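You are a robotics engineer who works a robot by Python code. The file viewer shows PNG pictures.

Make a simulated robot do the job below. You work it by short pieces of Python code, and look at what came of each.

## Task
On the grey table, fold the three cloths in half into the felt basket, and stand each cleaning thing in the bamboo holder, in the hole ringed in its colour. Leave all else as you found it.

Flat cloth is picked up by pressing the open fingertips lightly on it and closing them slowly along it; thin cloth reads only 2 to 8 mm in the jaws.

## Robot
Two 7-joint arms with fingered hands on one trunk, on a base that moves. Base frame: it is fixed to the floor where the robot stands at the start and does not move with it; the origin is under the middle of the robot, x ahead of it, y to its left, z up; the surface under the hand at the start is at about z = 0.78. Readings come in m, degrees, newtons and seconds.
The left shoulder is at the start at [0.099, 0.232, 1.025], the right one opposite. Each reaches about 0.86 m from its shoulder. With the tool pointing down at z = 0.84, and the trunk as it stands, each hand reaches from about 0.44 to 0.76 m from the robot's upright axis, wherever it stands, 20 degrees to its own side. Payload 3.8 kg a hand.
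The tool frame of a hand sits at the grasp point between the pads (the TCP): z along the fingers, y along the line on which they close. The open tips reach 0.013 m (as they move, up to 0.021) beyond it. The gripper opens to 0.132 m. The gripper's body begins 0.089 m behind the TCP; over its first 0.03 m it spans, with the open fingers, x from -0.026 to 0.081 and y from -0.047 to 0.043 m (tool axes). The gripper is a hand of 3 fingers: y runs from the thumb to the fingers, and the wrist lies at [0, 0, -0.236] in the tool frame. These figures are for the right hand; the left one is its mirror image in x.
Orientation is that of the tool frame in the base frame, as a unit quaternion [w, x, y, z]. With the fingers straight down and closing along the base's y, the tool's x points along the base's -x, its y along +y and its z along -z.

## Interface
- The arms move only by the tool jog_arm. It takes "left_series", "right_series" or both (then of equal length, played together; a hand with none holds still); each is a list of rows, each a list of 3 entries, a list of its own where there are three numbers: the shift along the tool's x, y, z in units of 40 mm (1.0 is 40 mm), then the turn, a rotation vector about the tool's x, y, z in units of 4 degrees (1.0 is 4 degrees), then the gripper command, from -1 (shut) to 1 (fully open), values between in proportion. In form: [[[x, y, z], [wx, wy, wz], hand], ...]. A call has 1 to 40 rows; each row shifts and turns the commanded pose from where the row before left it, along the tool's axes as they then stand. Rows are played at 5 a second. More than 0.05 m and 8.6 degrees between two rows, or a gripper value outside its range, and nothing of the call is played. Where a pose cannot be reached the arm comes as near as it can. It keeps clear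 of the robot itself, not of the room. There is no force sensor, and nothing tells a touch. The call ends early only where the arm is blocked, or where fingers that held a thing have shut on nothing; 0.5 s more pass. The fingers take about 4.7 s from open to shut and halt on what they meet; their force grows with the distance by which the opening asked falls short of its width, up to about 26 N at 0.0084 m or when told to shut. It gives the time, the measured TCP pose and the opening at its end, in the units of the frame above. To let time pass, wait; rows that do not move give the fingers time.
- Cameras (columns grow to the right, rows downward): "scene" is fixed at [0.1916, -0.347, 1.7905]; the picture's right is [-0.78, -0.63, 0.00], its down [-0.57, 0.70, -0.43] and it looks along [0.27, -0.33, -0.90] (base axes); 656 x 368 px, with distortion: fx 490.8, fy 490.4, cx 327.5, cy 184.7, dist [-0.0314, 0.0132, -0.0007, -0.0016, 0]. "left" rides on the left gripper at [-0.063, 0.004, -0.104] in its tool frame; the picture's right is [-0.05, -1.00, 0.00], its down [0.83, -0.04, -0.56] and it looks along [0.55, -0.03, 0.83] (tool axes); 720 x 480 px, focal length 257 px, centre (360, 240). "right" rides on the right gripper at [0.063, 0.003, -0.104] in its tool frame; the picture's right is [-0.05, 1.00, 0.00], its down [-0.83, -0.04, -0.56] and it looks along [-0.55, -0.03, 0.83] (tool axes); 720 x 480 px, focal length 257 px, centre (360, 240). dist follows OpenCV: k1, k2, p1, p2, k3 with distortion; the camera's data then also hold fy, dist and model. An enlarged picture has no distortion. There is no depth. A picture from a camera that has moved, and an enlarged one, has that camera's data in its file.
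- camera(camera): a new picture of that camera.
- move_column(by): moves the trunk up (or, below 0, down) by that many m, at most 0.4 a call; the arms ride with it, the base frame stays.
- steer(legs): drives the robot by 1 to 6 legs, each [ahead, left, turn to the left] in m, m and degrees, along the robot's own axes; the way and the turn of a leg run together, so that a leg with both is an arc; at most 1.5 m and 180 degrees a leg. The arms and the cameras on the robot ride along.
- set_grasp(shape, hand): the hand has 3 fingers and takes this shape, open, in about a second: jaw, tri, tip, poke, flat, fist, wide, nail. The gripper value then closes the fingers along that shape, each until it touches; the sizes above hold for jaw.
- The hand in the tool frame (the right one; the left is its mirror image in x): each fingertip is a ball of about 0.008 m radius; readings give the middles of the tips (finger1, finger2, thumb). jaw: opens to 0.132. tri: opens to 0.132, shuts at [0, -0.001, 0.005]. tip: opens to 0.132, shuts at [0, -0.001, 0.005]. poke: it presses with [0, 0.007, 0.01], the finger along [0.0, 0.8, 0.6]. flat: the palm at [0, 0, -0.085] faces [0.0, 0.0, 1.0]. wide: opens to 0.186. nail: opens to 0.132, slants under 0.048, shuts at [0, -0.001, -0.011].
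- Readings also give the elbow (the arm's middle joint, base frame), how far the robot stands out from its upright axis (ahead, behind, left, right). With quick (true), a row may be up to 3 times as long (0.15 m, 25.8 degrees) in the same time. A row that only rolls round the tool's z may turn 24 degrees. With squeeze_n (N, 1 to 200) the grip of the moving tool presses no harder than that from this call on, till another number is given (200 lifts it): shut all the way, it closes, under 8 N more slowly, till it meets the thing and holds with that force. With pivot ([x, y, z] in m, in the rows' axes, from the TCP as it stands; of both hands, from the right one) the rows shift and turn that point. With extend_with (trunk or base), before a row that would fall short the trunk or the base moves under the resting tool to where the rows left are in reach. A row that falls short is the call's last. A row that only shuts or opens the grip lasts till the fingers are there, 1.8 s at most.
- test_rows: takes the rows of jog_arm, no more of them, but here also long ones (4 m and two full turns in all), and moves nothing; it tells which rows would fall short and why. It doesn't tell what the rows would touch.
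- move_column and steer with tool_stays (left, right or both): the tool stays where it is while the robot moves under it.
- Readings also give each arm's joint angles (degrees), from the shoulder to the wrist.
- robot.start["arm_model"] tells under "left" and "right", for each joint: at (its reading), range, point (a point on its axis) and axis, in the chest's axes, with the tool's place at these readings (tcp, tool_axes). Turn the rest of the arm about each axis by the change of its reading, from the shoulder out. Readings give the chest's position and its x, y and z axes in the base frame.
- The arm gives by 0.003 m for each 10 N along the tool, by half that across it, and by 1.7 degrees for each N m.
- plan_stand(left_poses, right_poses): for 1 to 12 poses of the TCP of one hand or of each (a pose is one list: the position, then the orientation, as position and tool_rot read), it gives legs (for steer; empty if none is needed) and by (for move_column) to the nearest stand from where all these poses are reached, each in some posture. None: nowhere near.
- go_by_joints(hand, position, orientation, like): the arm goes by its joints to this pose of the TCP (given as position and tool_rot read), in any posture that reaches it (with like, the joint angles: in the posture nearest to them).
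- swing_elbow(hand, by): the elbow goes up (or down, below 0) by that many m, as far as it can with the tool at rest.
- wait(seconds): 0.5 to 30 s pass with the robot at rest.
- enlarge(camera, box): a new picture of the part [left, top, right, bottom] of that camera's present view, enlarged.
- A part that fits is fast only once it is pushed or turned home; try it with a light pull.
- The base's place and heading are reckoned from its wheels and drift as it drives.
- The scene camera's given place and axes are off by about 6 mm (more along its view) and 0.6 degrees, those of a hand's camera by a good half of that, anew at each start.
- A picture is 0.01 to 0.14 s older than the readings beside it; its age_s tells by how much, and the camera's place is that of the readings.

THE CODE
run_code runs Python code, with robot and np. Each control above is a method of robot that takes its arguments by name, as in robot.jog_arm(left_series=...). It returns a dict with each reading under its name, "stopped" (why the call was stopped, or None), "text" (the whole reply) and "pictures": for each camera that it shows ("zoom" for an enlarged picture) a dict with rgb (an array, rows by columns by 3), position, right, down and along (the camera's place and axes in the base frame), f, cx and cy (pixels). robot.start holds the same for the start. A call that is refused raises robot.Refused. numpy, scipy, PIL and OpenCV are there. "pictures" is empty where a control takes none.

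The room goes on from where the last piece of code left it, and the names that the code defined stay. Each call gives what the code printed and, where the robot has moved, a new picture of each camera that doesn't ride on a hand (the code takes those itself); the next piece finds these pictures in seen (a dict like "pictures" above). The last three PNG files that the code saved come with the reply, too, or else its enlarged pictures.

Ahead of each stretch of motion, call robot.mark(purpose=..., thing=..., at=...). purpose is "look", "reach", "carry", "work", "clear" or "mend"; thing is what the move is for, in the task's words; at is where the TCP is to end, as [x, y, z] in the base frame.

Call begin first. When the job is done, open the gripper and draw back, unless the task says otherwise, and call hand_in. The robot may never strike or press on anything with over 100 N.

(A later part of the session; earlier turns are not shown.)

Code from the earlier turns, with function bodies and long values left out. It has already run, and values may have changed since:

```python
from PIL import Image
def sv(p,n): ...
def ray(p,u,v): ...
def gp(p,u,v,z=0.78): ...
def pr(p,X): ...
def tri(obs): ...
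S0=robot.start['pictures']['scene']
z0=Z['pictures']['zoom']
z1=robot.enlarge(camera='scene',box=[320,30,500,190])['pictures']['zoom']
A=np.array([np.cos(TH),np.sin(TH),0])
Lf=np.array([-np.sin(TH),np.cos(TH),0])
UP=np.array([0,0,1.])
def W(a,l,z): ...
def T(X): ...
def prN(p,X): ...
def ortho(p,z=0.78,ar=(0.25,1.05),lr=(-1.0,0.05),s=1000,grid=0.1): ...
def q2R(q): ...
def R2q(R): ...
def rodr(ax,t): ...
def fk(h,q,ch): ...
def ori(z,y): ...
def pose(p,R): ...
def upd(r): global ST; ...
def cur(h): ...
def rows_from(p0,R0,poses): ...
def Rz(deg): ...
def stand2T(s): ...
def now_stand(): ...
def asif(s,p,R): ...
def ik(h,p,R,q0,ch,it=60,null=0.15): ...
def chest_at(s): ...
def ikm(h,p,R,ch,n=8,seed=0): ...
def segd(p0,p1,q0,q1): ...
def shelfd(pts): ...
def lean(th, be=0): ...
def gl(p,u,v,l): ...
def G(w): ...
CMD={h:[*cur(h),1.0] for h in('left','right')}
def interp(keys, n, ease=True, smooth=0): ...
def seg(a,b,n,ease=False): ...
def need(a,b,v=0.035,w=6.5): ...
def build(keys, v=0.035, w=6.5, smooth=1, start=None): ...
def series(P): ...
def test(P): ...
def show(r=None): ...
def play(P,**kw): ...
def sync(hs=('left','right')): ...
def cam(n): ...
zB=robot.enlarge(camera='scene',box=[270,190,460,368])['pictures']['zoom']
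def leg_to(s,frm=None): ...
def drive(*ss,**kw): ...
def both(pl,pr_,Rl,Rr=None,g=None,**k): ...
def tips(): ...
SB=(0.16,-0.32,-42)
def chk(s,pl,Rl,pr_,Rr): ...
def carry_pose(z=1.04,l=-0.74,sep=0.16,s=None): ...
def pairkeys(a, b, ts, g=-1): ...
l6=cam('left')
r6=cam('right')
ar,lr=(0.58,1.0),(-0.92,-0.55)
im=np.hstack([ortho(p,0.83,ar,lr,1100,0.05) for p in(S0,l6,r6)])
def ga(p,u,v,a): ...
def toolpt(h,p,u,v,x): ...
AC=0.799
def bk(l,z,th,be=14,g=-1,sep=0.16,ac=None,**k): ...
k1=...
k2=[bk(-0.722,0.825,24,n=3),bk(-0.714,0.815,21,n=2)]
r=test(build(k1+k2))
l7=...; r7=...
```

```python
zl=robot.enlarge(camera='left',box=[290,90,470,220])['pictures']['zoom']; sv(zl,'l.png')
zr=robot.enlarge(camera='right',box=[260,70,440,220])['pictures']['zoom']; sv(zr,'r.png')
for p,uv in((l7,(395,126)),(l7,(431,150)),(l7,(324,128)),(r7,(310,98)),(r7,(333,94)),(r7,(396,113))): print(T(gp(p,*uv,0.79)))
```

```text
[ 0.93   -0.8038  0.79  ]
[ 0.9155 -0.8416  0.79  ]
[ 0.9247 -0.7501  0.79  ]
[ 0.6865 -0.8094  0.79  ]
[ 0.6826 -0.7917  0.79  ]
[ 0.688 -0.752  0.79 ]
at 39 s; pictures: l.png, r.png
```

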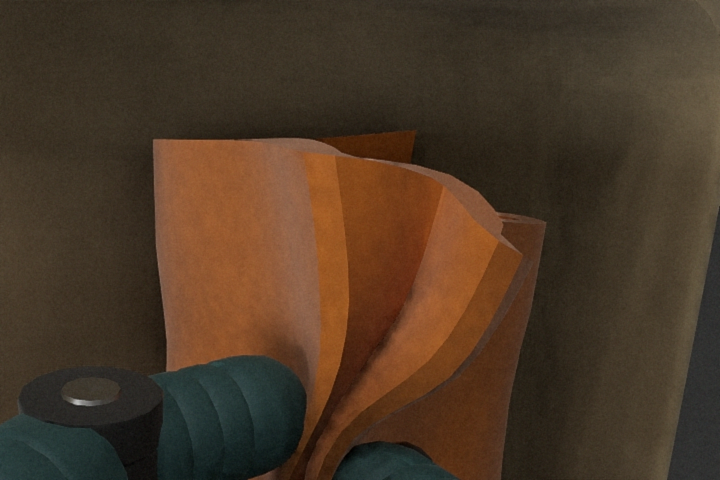

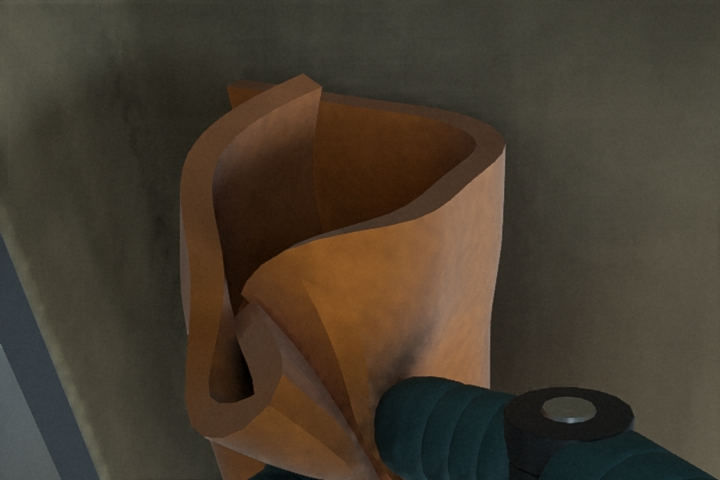

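```python
k2=[bk(-0.722,0.836,25,n=3),bk(-0.708,0.824,21,n=3)]
r=test(build(k2+[bk(-0.708,0.824,21,g=G(0.03),n=2),bk(-0.70,0.86,24,g=G(0.04),n=4)]))
if 'every row is in reach' in r['text']:
    robot.mark(purpose='carry',thing='orange cloth',at=list(W(AC-0.08,-0.708,0.824)))
    play(build(k2))
    l7=cam('left'); r7=cam('right'); sv(l7,'l.png'); sv(r7,'r.png')
```

```text
12 rows: ['every row is in reach']
left T [ 0.8784 -0.7102  0.8241] dev [-0.0006 -0.0022  0.0001] ang 0.3 w 0.0101 q [120  48 -81  47 -89  65 -18] elb [ 0.683 -0.364  1.039]
right T [ 0.7201 -0.7096  0.8248] dev [ 0.0011 -0.0016  0.0008] ang 0.2 w 0.0086 q [132  12 -89  43 -98  81 106] elb [ 0.38  -0.678  1.055]
t 40.5 stand [ 0.1599 -0.3274] -42.3 chest [ 0.2007 -0.3612  1.0125] stopped None
at 41 s; pictures: scene, l.png, r.png
```

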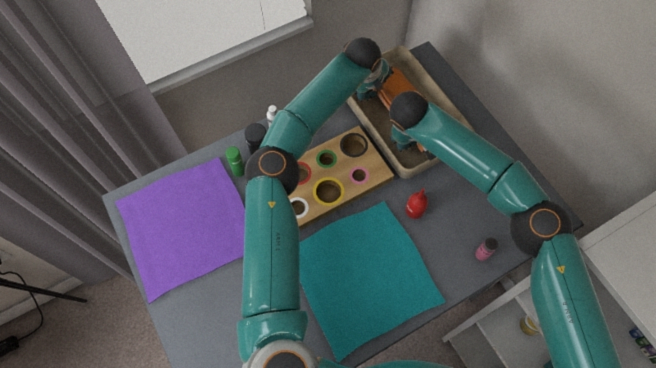

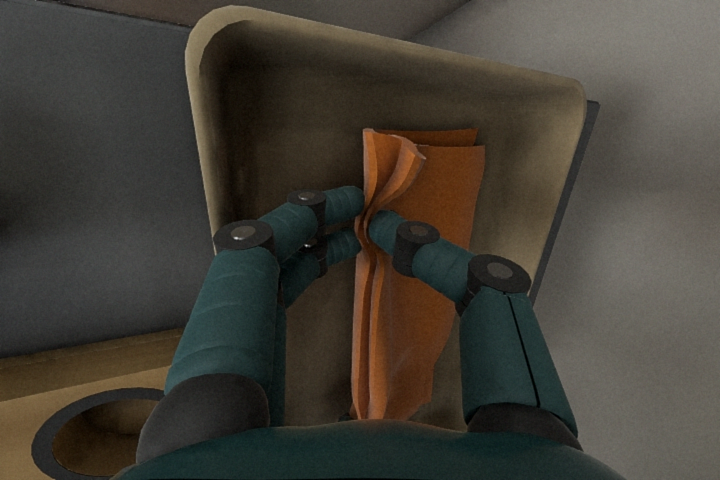

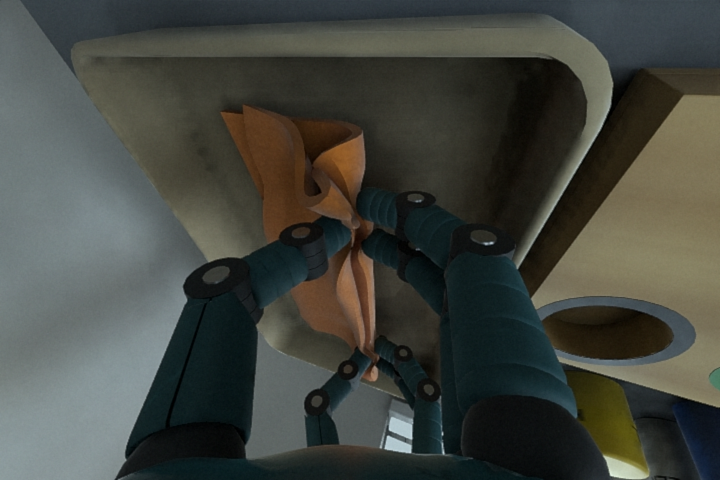

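```python
k=[bk(-0.708,0.824,21,g=G(0.03),n=1),bk(-0.708,0.828,21,g=G(0.034),n=2),bk(-0.70,0.86,24,g=G(0.045),n=4),bk(-0.69,0.96,32,g=G(0.05),n=4)]
P=build(k,smooth=0); r=test(P)
if 'every row is in reach' in r['text']:
    robot.mark(purpose='clear',thing='orange cloth',at=list(W(AC-0.08,-0.69,0.96)))
    play(P)
    l8=cam('left'); r8=cam('right'); sv(l8,'l.png'); sv(r8,'r.png')
```

```text
11 rows: ['every row is in reach']
left T [ 0.8797 -0.6904  0.9589] dev [ 0.0007 -0.0004 -0.0011] ang 0.2 w 0.0486 q [126  60 -75  59 -86  67 -15] elb [ 0.698 -0.305  1.09 ]
right T [ 0.7192 -0.6913  0.9594] dev [ 0.0002 -0.0013 -0.0006] ang 0.1 w 0.0497 q [145   6 -89  34 -99  92 101] elb [ 0.383 -0.624  1.117]
t 44.5 stand [ 0.1599 -0.3274] -42.3 chest [ 0.2007 -0.3612  1.0125] stopped None
at 45 s; pictures: scene, l.png, r.png
```

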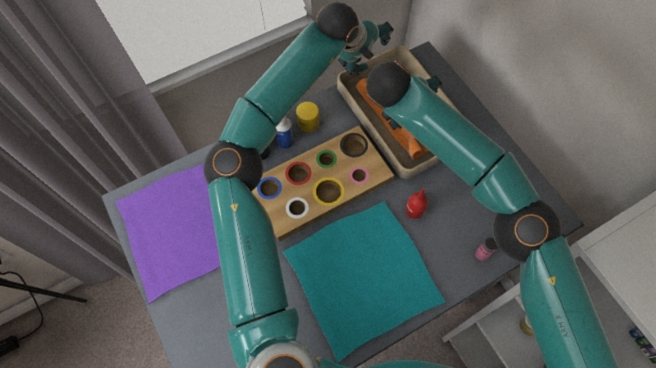

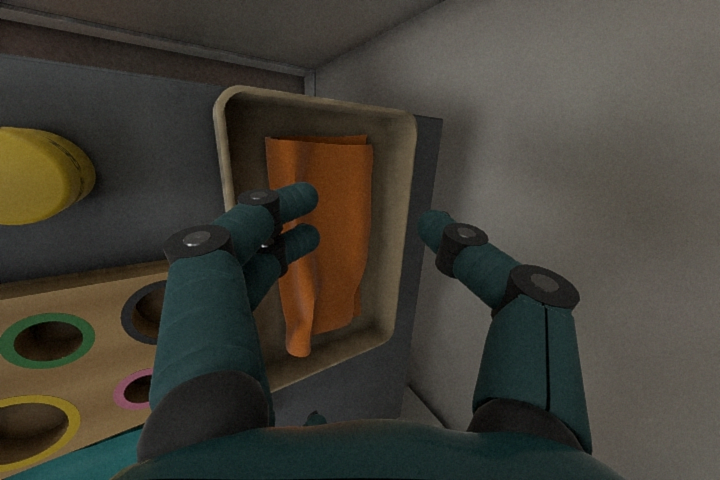

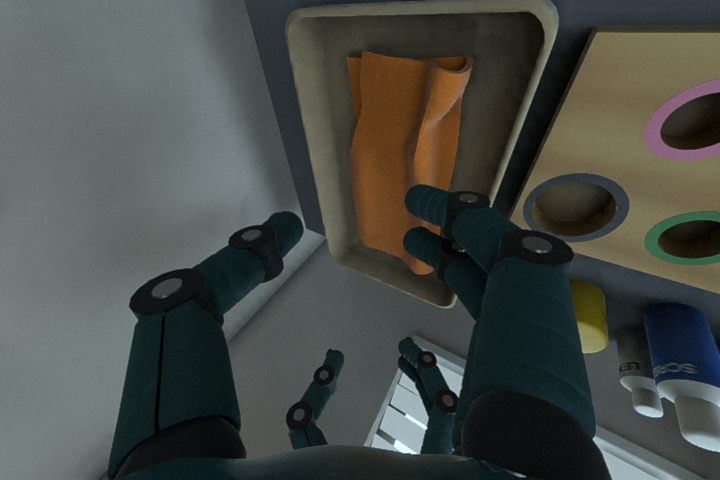

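```python
zl=robot.enlarge(camera='left',box=[220,100,420,380])['pictures']['zoom']; sv(zl,'l.png')
zr=robot.enlarge(camera='right',box=[320,30,510,200])['pictures']['zoom']; sv(zr,'r.png')
ar,lr=(0.62,0.98),(-0.88,-0.62)
im=np.hstack([ortho(p,0.792,ar,lr,1500,0.05) for p in(seen['scene'],l8,r8)]); Image.fromarray(im).save('o.png')
for a,b in(((373,146),(380,262)),((265,136),(432,272)),((297,357),(471,58))): 
    X,e=tri([(l8,*a),(r8,*b)]); print(T(X),e)
```

```text
[ 0.9166 -0.7633  0.8349] [0.0159, 0.0159]
[ 0.9215 -0.6847  0.8028] [0.0024, 0.0024]
[ 0.6771 -0.6954  0.8172] [0.0079, 0.0079]
at 45 s; pictures: l.png, r.png, o.png
```

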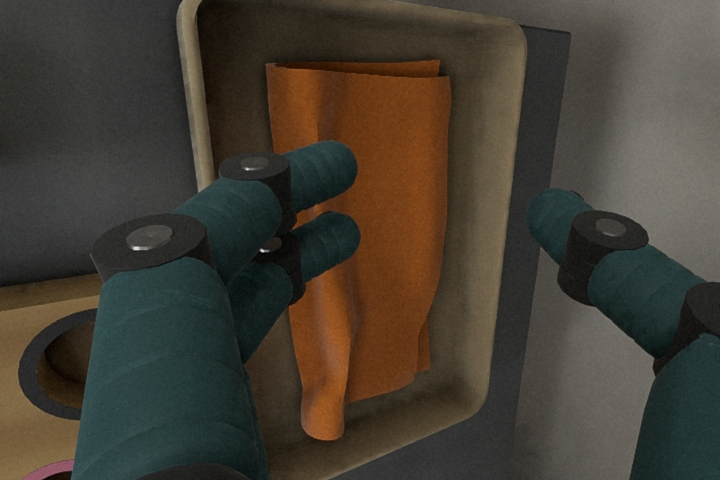

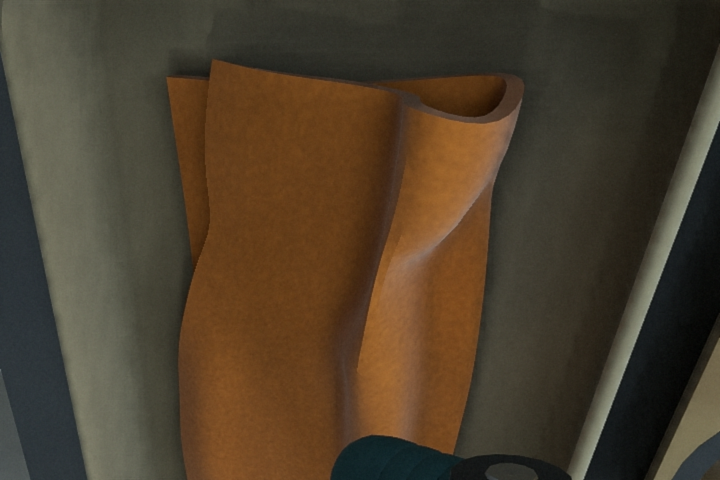

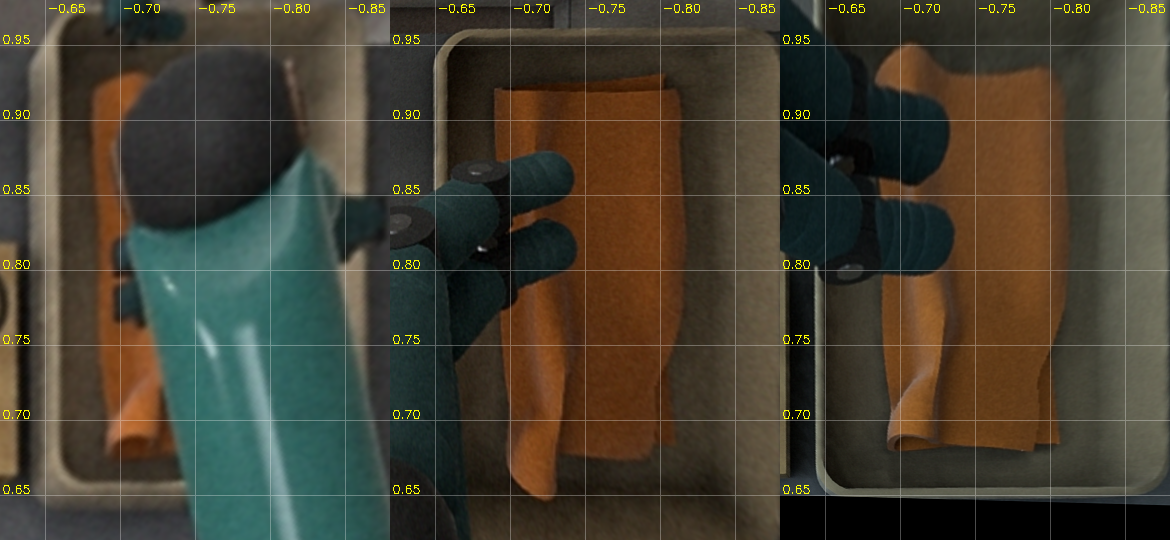

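```python
S2=(0.06,-0.13,-38)
Ra=ori(-UP,Lf)
print([T(gp(zB,*uv,0.783)) for uv in ()])
chk(S2,W(0.59,-0.447,0.89),Ra,W(0.43,-0.447,0.89),Ra); chk(S2,W(0.59,-0.447,0.795),Ra,W(0.43,-0.447,0.795),Ra)
robot.mark(purpose='reach',thing='teal cloth',at=list(W(0.43,-0.447,0.89)))
drive(S2)
g=G(0.05)
P=build([both(W(0.59,-0.447,0.89),W(0.43,-0.447,0.89),Ra,g=g)],v=0.035,w=5); r=test(P)
if 'every row is in reach' in r['text']:
    play(P)
    l9=cam('left'); r9=cam('right'); sv(l9,'l.png'); sv(r9,'r.png')
    im=np.hstack([ortho(p,0.783,(0.33,0.70),(-0.63,-0.27),1500,0.05) for p in (l9,r9)]); Image.fromarray(im).save('o.png')
```

```text
[]
err 0.000 0.000 [135.  45. -88.  69. -72.  91.  -1.] [138.  49. -86.  98. -70.  86. 129.] arms 0.159 shelf 0.154 elb [ 0.18 -0.61  1.14]
err 0.000 0.000 [125.  45. -88.  72. -79.  83.   2.] [128.  47. -88. 101. -80.  79. 133.] arms 0.160 shelf 0.115 elb [ 0.19 -0.62  1.08]
[[-0.204  0.086  4.3  ]]
left T [ 0.8044 -0.433   0.9598] dev [0. 0. 0.] ang 0.0 w 0.0486 q [126  60 -75  59 -86  67 -15] elb [ 0.593 -0.063  1.09 ]
right T [ 0.6445 -0.4465  0.9595] dev [0. 0. 0.] ang 0.0 w 0.0499 q [145   7 -89  34 -99  92 101] elb [ 0.304 -0.405  1.117]
t 46.6 stand [ 0.0593 -0.1245] -37.8 chest [ 0.1023 -0.1569  1.0125] stopped None
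8 rows: ['every row is in reach']
left T [ 0.5902 -0.446   0.8897] dev [ 0.0002  0.001  -0.0003] ang 0.1 w 0.0488 q [130  44 -80  67 -78  95   0] elb [ 0.562 -0.15   1.093]
right T [ 0.43   -0.4465  0.8909] dev [-0.      0.0005  0.0009] ang 0.2 w 0.0499 q [130  48 -75  98 -76  94 131] elb [ 0.187 -0.619  1.099]
t 48.7 stand [ 0.0591 -0.124 ] -37.8 chest [ 0.1025 -0.1564  1.0125] stopped None
at 49 s; pictures: scene, l.png, r.png, o.png
```

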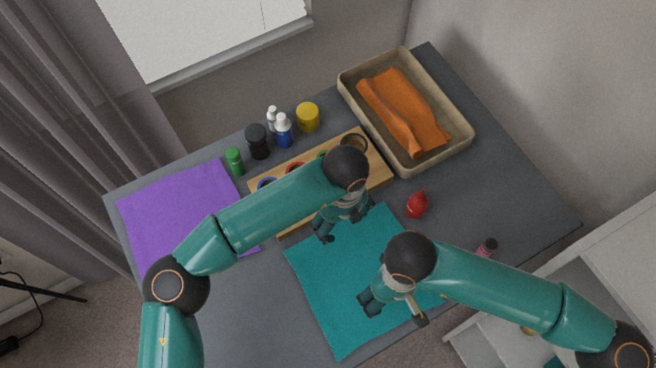

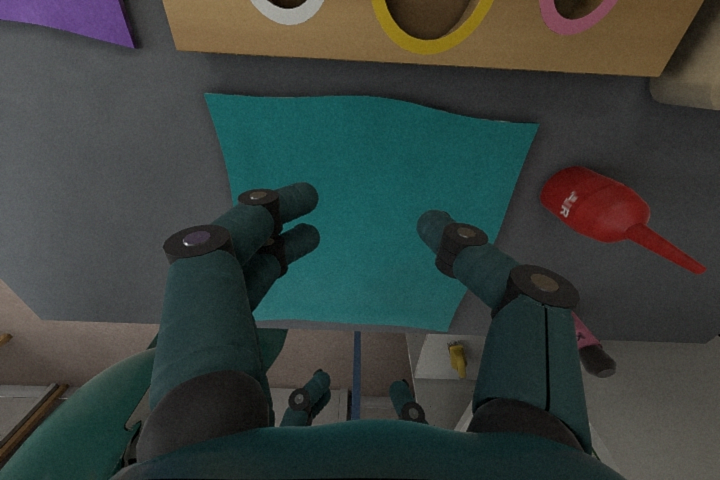

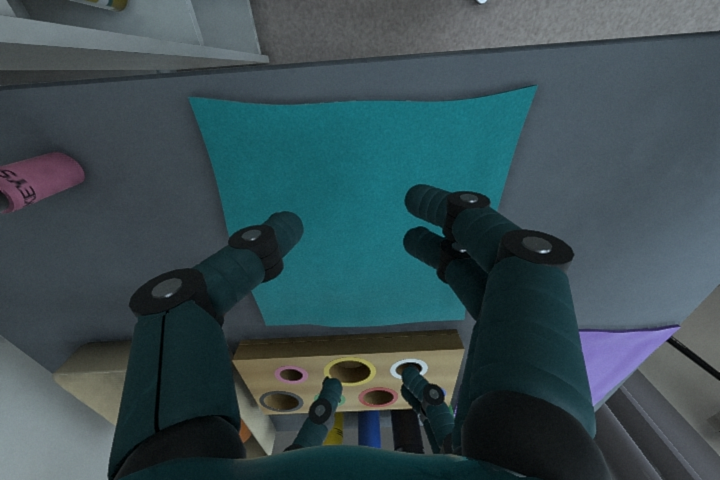

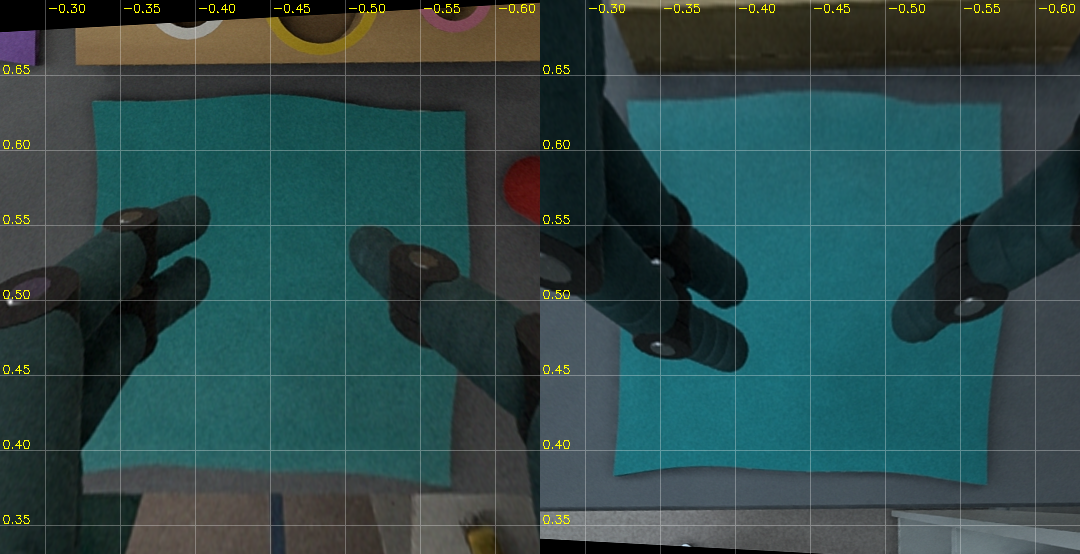

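```python
zo1=robot.enlarge(camera='scene',box=[330,40,490,185])['pictures']['zoom']; sv(zo1,'z.png')
Rt=Rz(-3.5)@Ra
PL,PR=np.array([0.590,-0.456]),np.array([0.429,-0.4455])
robot.mark(purpose='reach',thing='teal cloth',at=list(W(*PR,0.794)))
P=build([both(W(*PL,0.81),W(*PR,0.81),Rt,g=g,n=4),both(W(*PL,0.794),W(*PR,0.7935),Rt,g=g,n=4)])
play(P); tips()
```

```text
left T [ 0.5894 -0.4555  0.7975] dev [-0.0006  0.0005  0.0035] ang 0.1 w 0.0499 q [122  41 -82  68 -83  87  -2] elb [ 0.565 -0.158  1.046]
right T [ 0.4288 -0.4446  0.7953] dev [-0.0002  0.0009  0.0018] ang 0.1 w 0.0499 q [122  47 -81 101 -84  85 136] elb [ 0.192 -0.625  1.054]
t 50.8 stand [ 0.059  -0.1241] -37.8 chest [ 0.1019 -0.1562  1.0129] stopped None
left [[-0.0118, 0.033, 0.0053], [0.0124, 0.0315, 0.0054], [0.0, -0.0341, 0.0036]]
right [[0.0122, 0.0312, 0.005], [-0.0113, 0.0327, 0.0048], [-0.0001, -0.0337, 0.0039]]
at 51 s; pictures: scene, z.png
```

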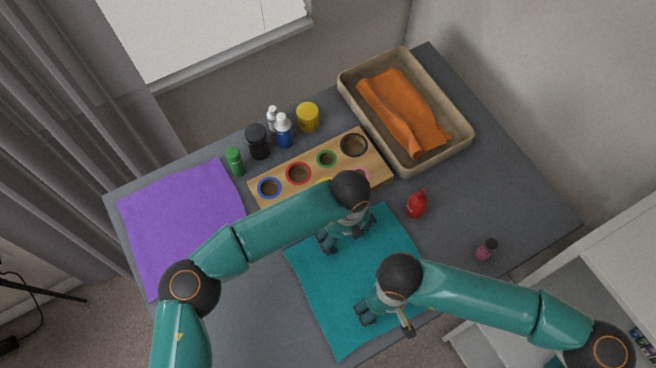

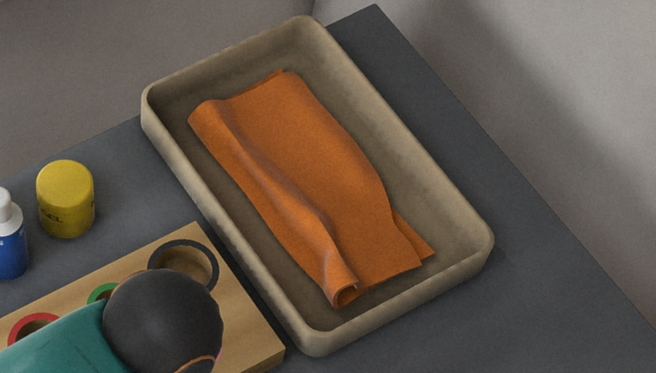

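```python
robot.mark(purpose='work',thing='teal cloth',at=list(W(*PR,0.793)))
def pinch(PL,PR,R,zl,zr,w0=0.05):
    P=build([both(W(*PL,zl),W(*PR,zr),R,g=G(w0-0.004),n=1),both(W(*PL,zl),W(*PR,zr),R,g=-1,n=11),both(W(*PL,zl),W(*PR,zr),R,g=-1,n=1)],smooth=0)
    play(P); tips()
pinch(PL,PR,Rt,0.795,0.793)
l10=cam('left'); r10=cam('right'); sv(l10,'l.png'); sv(r10,'r.png')
im=np.hstack([ortho(p,0.783,(0.33,0.70),(-0.63,-0.27),1500,0.05) for p in (l10,r10)]); Image.fromarray(im).save('o.png')
```

```text
t: 52.5
left_position: [0.3837, -0.6383, 0.7967]
left_tool_rot: [0.0, 0.214, 0.977, 0.001]
left_width: 0.0175
left_shape: jaw
left_fingertips: [[-0.0121, 0.0136, 0.0039], [0.0119, 0.012, 0.0028], [0.0004, -0.0131, 0.0024]]
left_joint angles: [122.4, 41.2, -82.0, 67.6, -82.9, 87.0, -2.4]
left_elbow: [0.469, -0.3531, 1.045]
right_position: [0.2377, -0.5705, 0.7961]
right_tool_rot: [-0.001, 0.214, 0.977, 0.001]
right_width: 0.0342
right_shape: jaw
right_fingertips: [[0.012, 0.0264, 0.005], [-0.0111, 0.0268, 0.0057], [-0.0002, -0.0263, 0.0032]]
right_joint angles: [122.4, 47.0, -80.6, 101.0, -84.0, 85.3, 136.2]
right_elbow: [-0.0491, -0.652, 1.0541]
left joints allow a turn about the tool's z of: [170.0, -170.0]
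right joints allow a turn about the tool's z of: [30.0, -300.0]
trunk travel left (down, up): [-0.312, 0.17]
robot x, y, heading: [0.0099, -0.1371, -59.1]
stands out: [0.7, 0.29, 0.36, 0.38]
chest position: [0.0384, -0.1828, 1.0128]
chest axes: [[0.4344, -0.7307, -0.5267], [0.8596, 0.511, 0.0], [0.2692, -0.4528, 0.85]]
stopped in row 4 (right hand): the held thing left the tool; the commanded pose is now the measured one
left T [ 0.5894 -0.4553  0.7967] dev [-0.0006  0.0007  0.0017] ang 0.1 w 0.0175 q [122  41 -82  68 -83  87  -2] elb [ 0.565 -0.159  1.045]
right T [ 0.4287 -0.4452  0.7961] dev [-0.0003  0.0003  0.0031] ang 0.2 w 0.0342 q [122  47 -81 101 -84  85 136] elb [ 0.191 -0.625  1.054]
t 52.5 stand [ 0.059  -0.1241] -37.8 chest [ 0.1022 -0.1564  1.0128] stopped stopped in row 4 (right hand): the held thing left the tool; the commanded pose is now the measured one
left [[-0.0121, 0.0136, 0.0039], [0.0119, 0.012, 0.0028], [0.0004, -0.0131, 0.0024]]
right [[0.012, 0.0264, 0.005], [-0.0111, 0.0268, 0.0057], [-0.0002, -0.0263, 0.0032]]
at 52 s; pictures: scene, l.png, r.png, o.png
```

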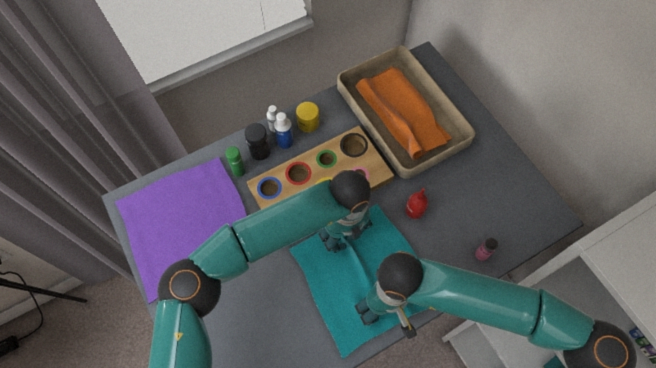

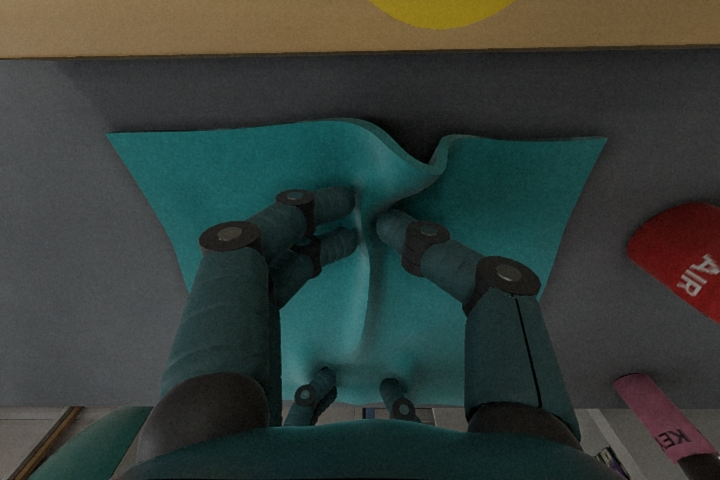

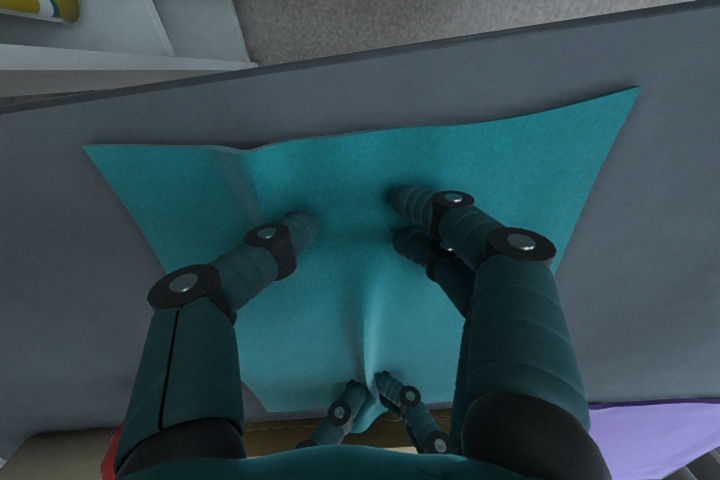

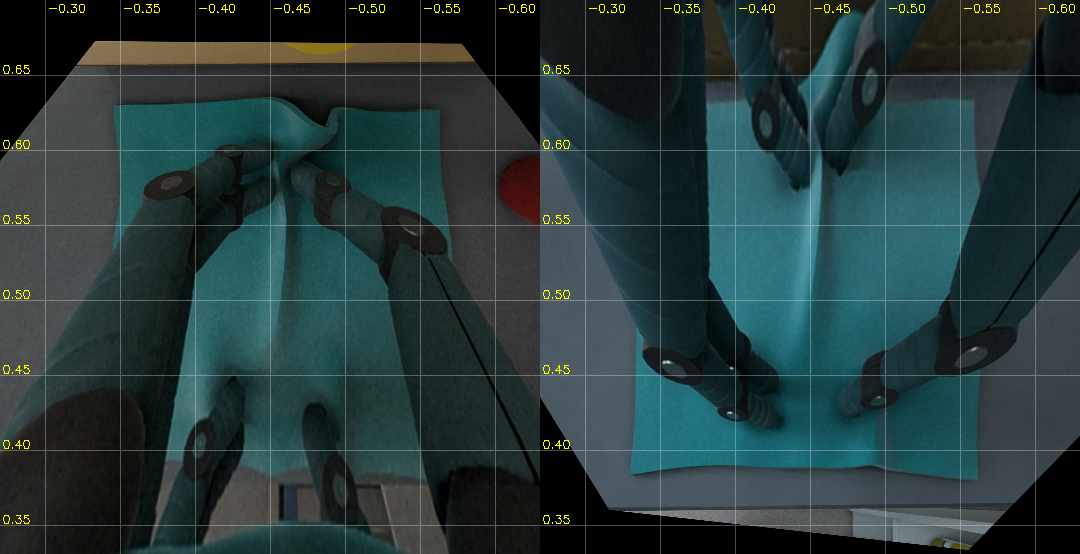

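```python
sync(); CMD['left'][2]=G(0.014); CMD['right'][2]=G(0.033)
P=build([dict(left=(W(*PL,0.795),Rt,G(0.012)),right=(W(*PR,0.793),Rt,G(0.031)),n=1),dict(left=(W(*PL,0.795),Rt,-1),right=(W(*PR,0.793),Rt,-1),n=8)],smooth=0)
play(P); tips()
l10=cam('left'); r10=cam('right'); sv(l10,'l.png'); sv(r10,'r.png')
im=np.hstack([ortho(p,0.783,(0.33,0.70),(-0.63,-0.27),1500,0.05) for p in (l10,r10)]); Image.fromarray(im).save('o.png')
```

```text
left T [ 0.59   -0.4556  0.7961] dev [0.     0.0004 0.0011] ang 0.3 w 0.0067 q [122  41 -82  67 -83  87  -2] elb [ 0.565 -0.159  1.045]
right T [ 0.4295 -0.4443  0.7937] dev [0.0005 0.0012 0.0007] ang 0.2 w 0.0103 q [122  47 -81 101 -84  85 136] elb [ 0.192 -0.625  1.052]
t 54.8 stand [ 0.059  -0.1241] -37.8 chest [ 0.102  -0.1559  1.0128] stopped None
left [[-0.0119, 0.0078, 0.003], [0.012, 0.0074, 0.0035], [0.0001, -0.0068, 0.0023]]
right [[0.0121, 0.01, 0.0042], [-0.0116, 0.0108, 0.0039], [0.0001, -0.0064, 0.0004]]
at 55 s; pictures: scene, l.png, r.png, o.png
```

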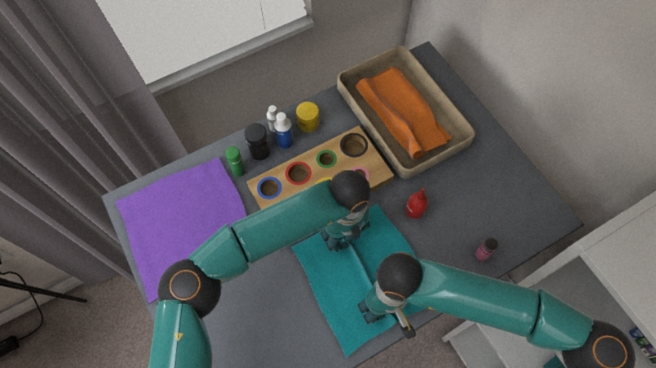

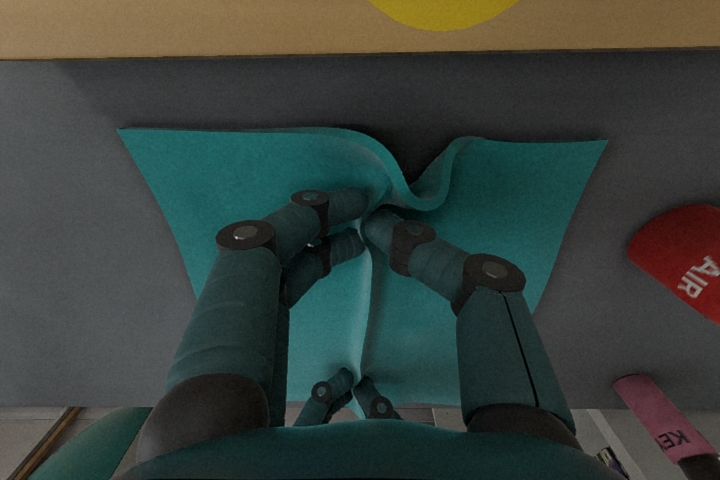

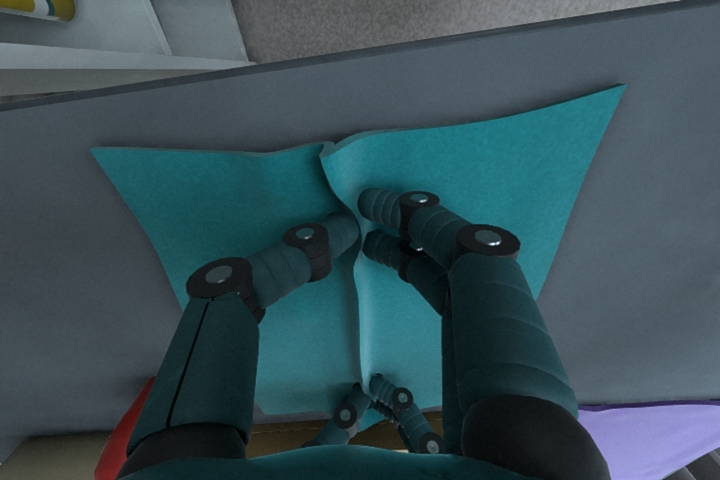

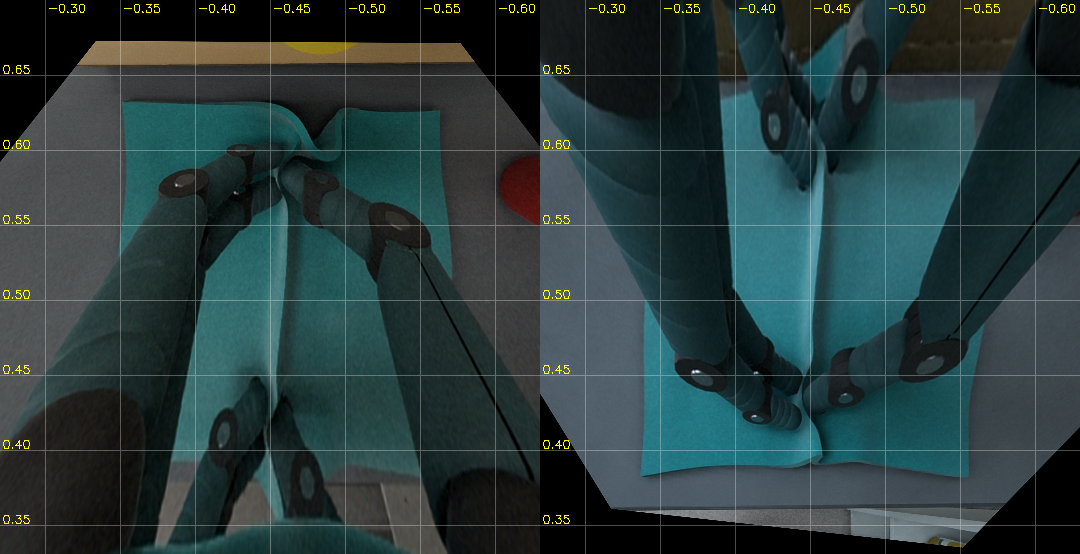

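```python
R8=rodr(A,np.radians(-8))@Rt
a=(W(*PL,0.93),R8,W(*PR,0.93),R8); b=carry_pose(z=1.03)
keys=[both(W(*PL,0.815),W(*PR,0.815),Rt,g=-1,n=4),both(a[0],a[2],a[1],g=-1,n=7)]+pairkeys(a,b,np.linspace(0,1,11)[1:])
P=build(keys,v=0.045,w=8); r=test(P); print(T(b[0]),T(b[2]))
if 'every row is in reach' in r['text']:
    robot.mark(purpose='work',thing='teal cloth',at=list(b[2]))
    play(P); tips()
    l5=cam('left'); r5=cam('right'); sv(l5,'l.png'); sv(r5,'r.png')
```

```text
21 rows: ['every row is in reach']
[ 0.8059 -0.4904  1.03  ] [ 0.6463 -0.5021  1.03  ]
left T [ 0.8062 -0.4912  1.0282] dev [ 0.0003 -0.0008 -0.0018] ang 0.4 w 0.0058 q [127  53 -65  47 -86  63 -20] elb [ 0.583 -0.099  1.094]
right T [ 0.6469 -0.5024  1.0279] dev [ 0.0006 -0.0003 -0.0021] ang 0.3 w 0.0094 q [ 148    7  -92   30 -107   93   93] elb [ 0.299 -0.4    1.134]
t 60.1 stand [ 0.059  -0.1241] -37.8 chest [ 0.1022 -0.1565  1.0128] stopped None
left [[-0.0121, 0.0071, 0.003], [0.0113, 0.0065, 0.0021], [0.0004, -0.0084, 0.0014]]
right [[0.0121, 0.0089, 0.0037], [-0.0117, 0.0105, 0.0042], [-0.0008, -0.0073, 0.0009]]
at 60 s; pictures: scene, l.png, r.png
```

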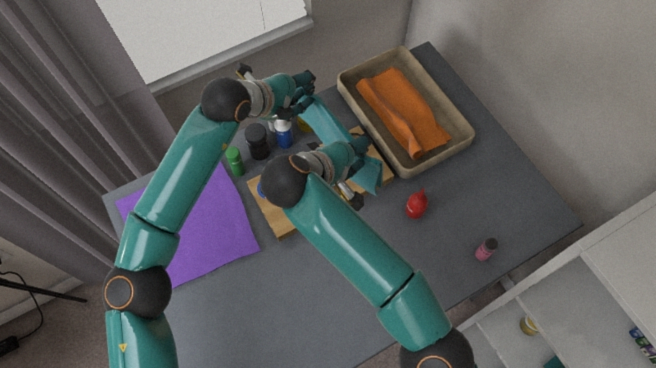

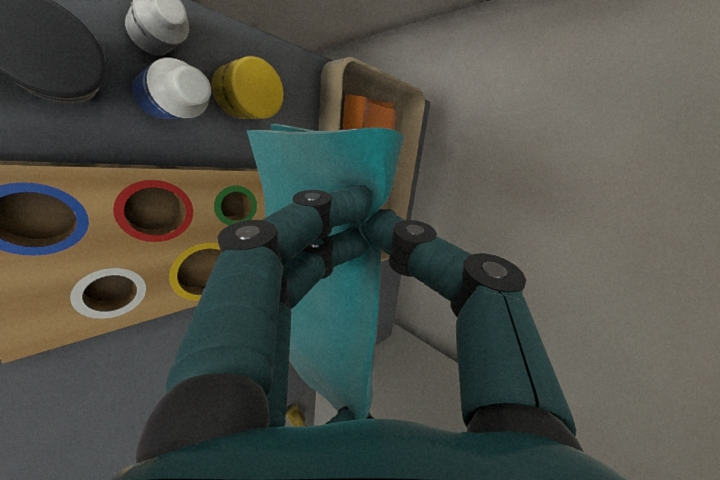

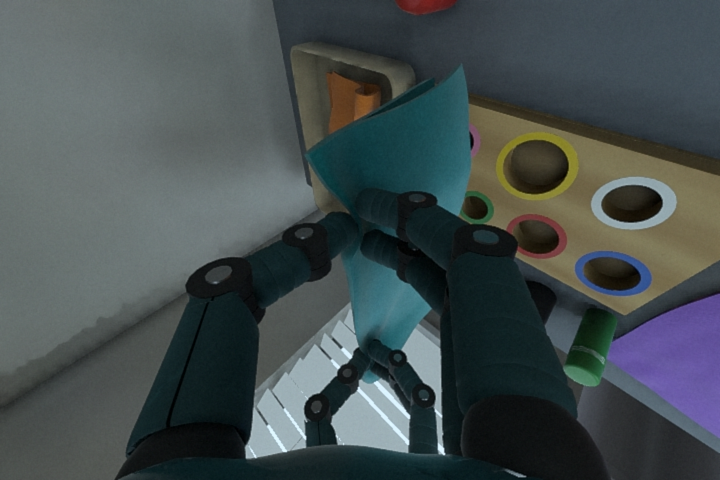

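```python
robot.mark(purpose='carry',thing='teal cloth',at=list(W(0.718,-0.74,1.03)))
lA,rA=l5,r5
r=drive(SB)
l6=cam('left'); r6=cam('right'); sv(l6,'l.png'); sv(r6,'r.png')
ar,lr=(0.58,1.0),(-0.92,-0.55)
im=np.hstack([ortho(p,0.83,ar,lr,1100,0.05) for p in(seen['scene'],l6,r6)]); Image.fromarray(im).save('o.png')
```

```text
[[ 0.203 -0.086 -4.2  ]]
left T [ 0.8782 -0.7414  1.0287] dev [0. 0. 0.] ang 0.0 w 0.0058 q [127  53 -65  47 -86  63 -20] elb [ 0.684 -0.334  1.094]
right T [ 0.7193 -0.7404  1.0284] dev [0. 0. 0.] ang 0.0 w 0.0094 q [ 148    7  -92   30 -107   93   93] elb [ 0.38  -0.614  1.134]
t 62.4 stand [ 0.1594 -0.324 ] -42.099999999999994 chest [ 0.2008 -0.3568  1.0127] stopped None
at 62 s; pictures: scene, l.png, r.png, o.png
```

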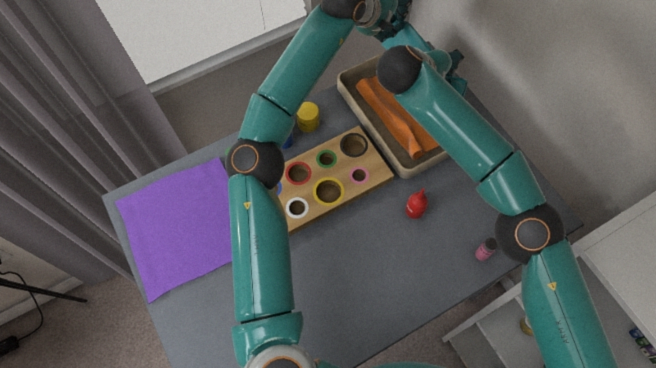

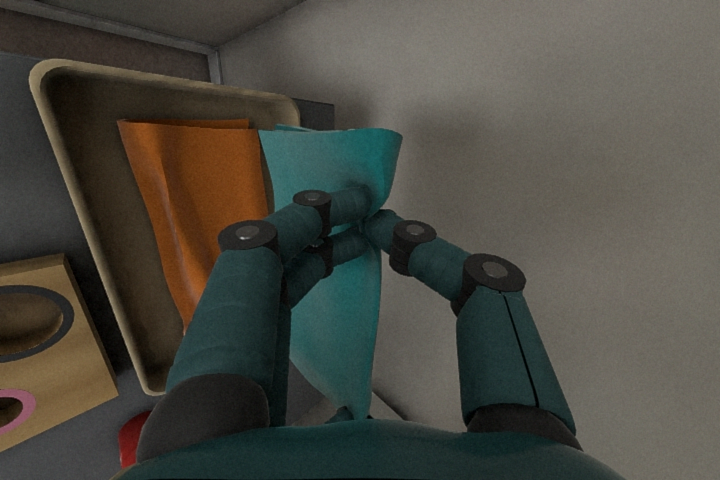

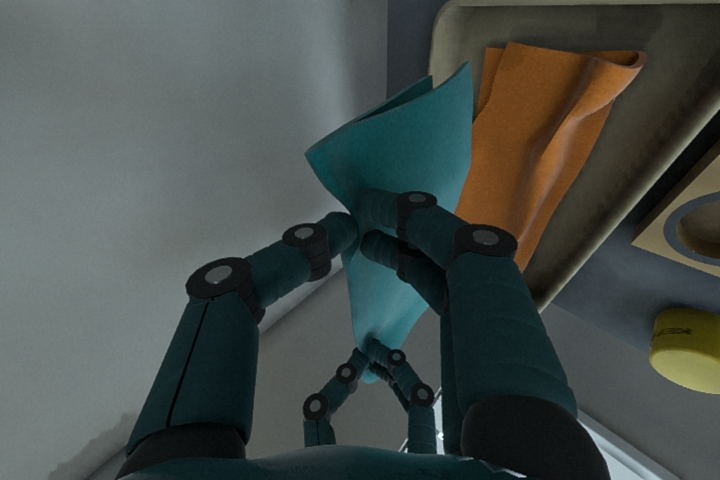

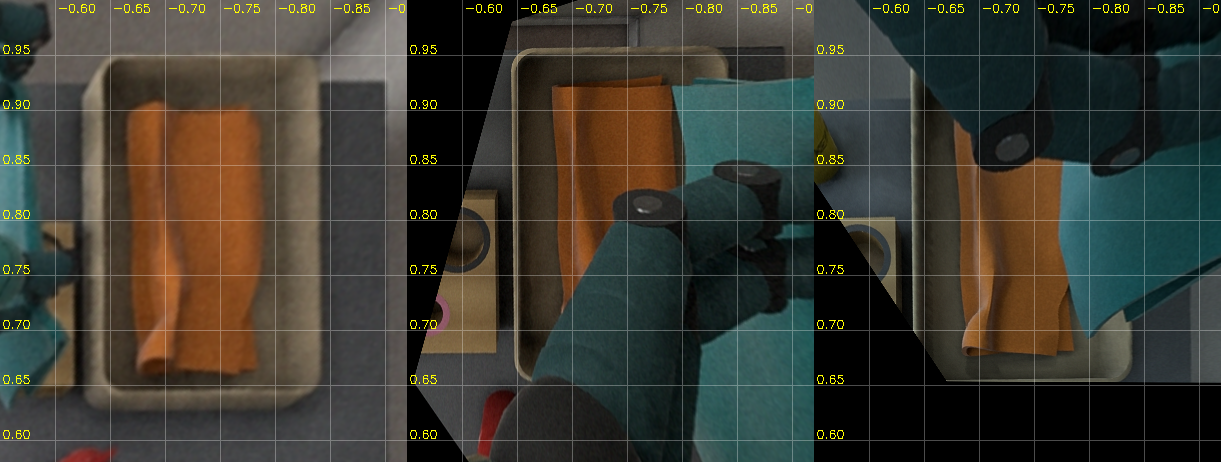

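```python
AC=0.801
k1=[bk(-0.765,0.975,43,n=3),bk(-0.784,0.925,40,n=4),bk(-0.784,0.908,38,n=2),bk(-0.760,0.888,35,n=3),bk(-0.735,0.866,30,n=3),bk(-0.712,0.846,25,n=3),bk(-0.70,0.835,22,n=2)]
P=build(k1); r=test(P)
if 'every row is in reach' in r['text']:
    robot.mark(purpose='carry',thing='teal cloth',at=list(W(AC-0.08,-0.70,0.835)))
    play(P)
    l7=cam('left'); r7=cam('right'); sv(l7,'l.png'); sv(r7,'r.png')
```

```text
20 rows: ['every row is in reach']
left T [ 0.8814 -0.6998  0.8346] dev [ 0.0004  0.0002 -0.0004] ang 0.1 w 0.005 q [118  49 -75  49 -93  67 -18] elb [ 0.687 -0.348  1.035]
right T [ 0.7221 -0.7     0.8353] dev [ 0.0011 -0.      0.0003] ang 0.4 w 0.0088 q [ 132   12  -86   43 -101   83  106] elb [ 0.383 -0.671  1.056]
t 70.2 stand [ 0.1595 -0.3243] -42.099999999999994 chest [ 0.2009 -0.3575  1.0126] stopped None
at 70 s; pictures: scene, l.png, r.png
```

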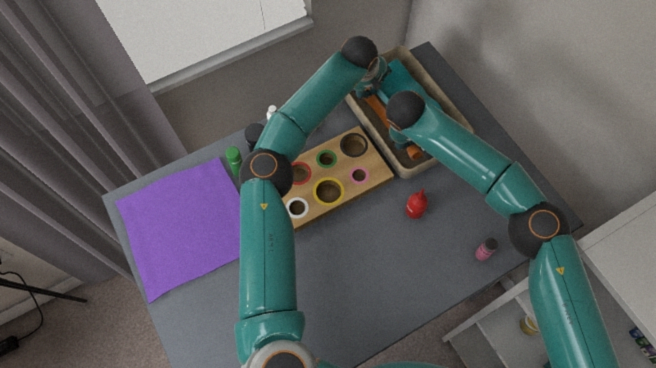

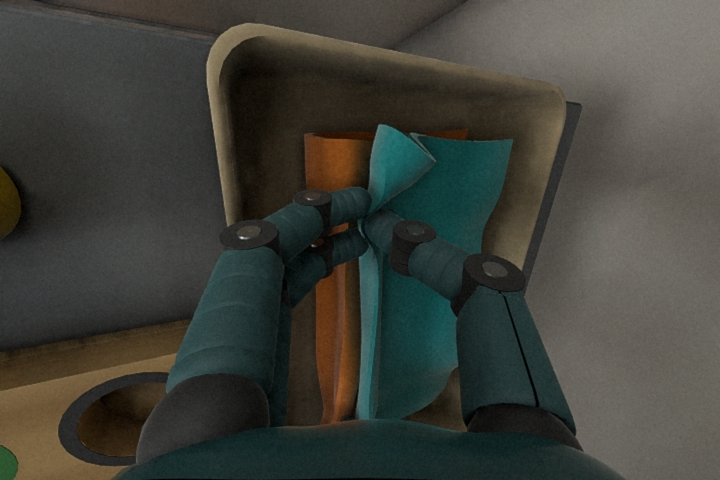

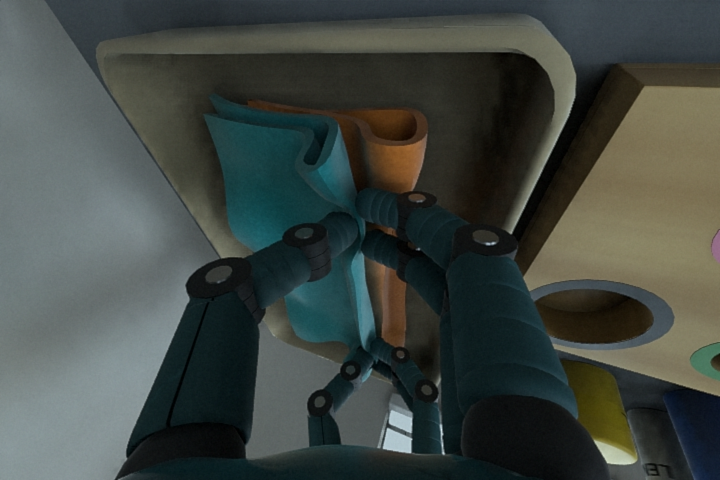

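```python
P=build([bk(-0.678,0.841,20,n=3)]); r=test(P)
if 'every row is in reach' in r['text']:
    robot.mark(purpose='carry',thing='teal cloth',at=list(W(AC-0.08,-0.678,0.841)))
    play(P)
    l7=cam('left'); r7=cam('right'); sv(l7,'l.png'); sv(r7,'r.png')
```

```text
3 rows: ['every row is in reach']
left T [ 0.8811 -0.6777  0.8404] dev [ 0.0001  0.0003 -0.0006] ang 0.2 w 0.005 q [118  53 -76  54 -93  69 -16] elb [ 0.694 -0.33   1.042]
right T [ 0.7213 -0.6787  0.8407] dev [ 0.0003 -0.0007 -0.0003] ang 0.2 w 0.0088 q [ 133   11  -85   43 -100   84  108] elb [ 0.384 -0.666  1.06 ]
t 71.3 stand [ 0.1596 -0.3242] -42.099999999999994 chest [ 0.2009 -0.3575  1.0126] stopped None
at 71 s; pictures: scene, l.png, r.png
```

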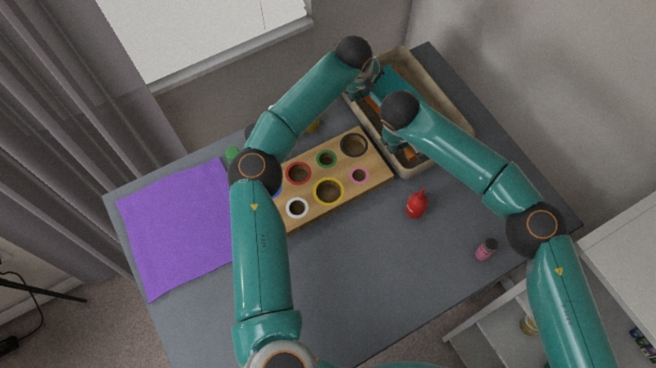

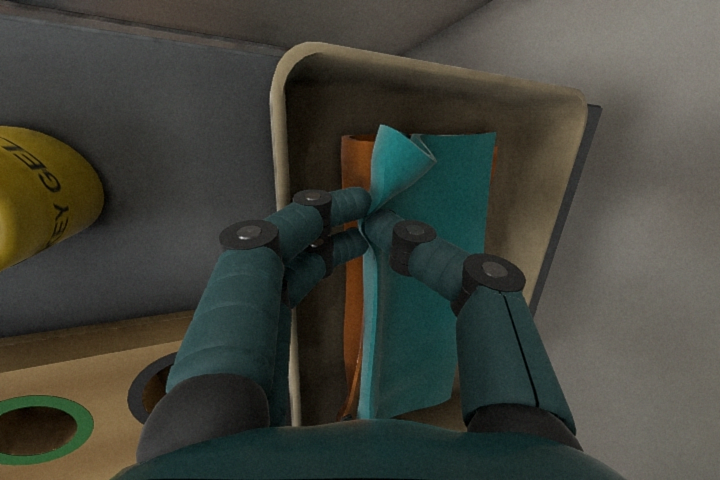

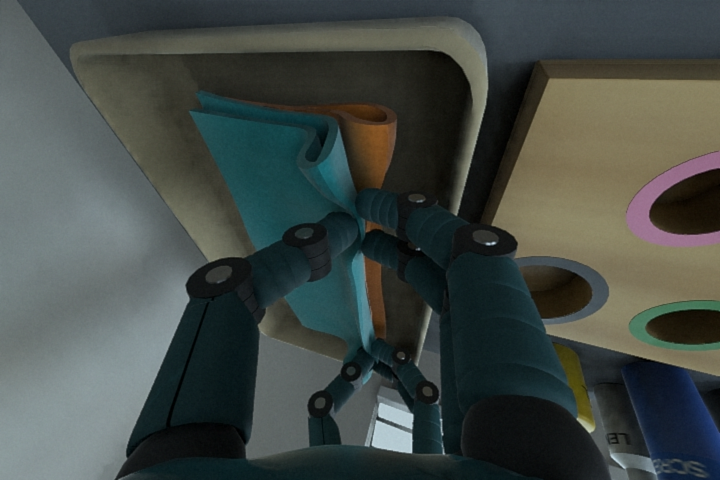

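```python
k=[bk(-0.679,0.841,20,g=G(0.028),n=1),bk(-0.679,0.846,20,g=G(0.032),n=2),bk(-0.676,0.875,23,g=G(0.045),n=4),bk(-0.67,0.97,32,g=G(0.05),n=4)]
P=build(k,smooth=0); r=test(P)
if 'every row is in reach' in r['text']:
    robot.mark(purpose='clear',thing='teal cloth',at=list(W(AC-0.08,-0.67,0.97)))
    play(P)
    l8=cam('left'); r8=cam('right'); sv(l8,'l.png'); sv(r8,'r.png')
    ar,lr=(0.62,0.98),(-0.88,-0.62)
    im=np.hstack([ortho(p,0.80,ar,lr,1500,0.05) for p in(l8,r8)]); Image.fromarray(im).save('o.png')
```

```text
11 rows: ['every row is in reach']
left T [ 0.8817 -0.6702  0.9702] dev [ 0.0007 -0.0002  0.0002] ang 0.2 w 0.0484 q [124  62 -69  61 -90  71 -15] elb [ 0.701 -0.288  1.085]
right T [ 0.7217 -0.6706  0.9696] dev [ 0.0007 -0.0006 -0.0004] ang 0.2 w 0.0477 q [ 146    4  -86   31 -101   94  100] elb [ 0.387 -0.606  1.118]
t 74.8 stand [ 0.1595 -0.3243] -42.099999999999994 chest [ 0.201  -0.3576  1.0125] stopped None
at 75 s; pictures: scene, l.png, r.png, o.png
```

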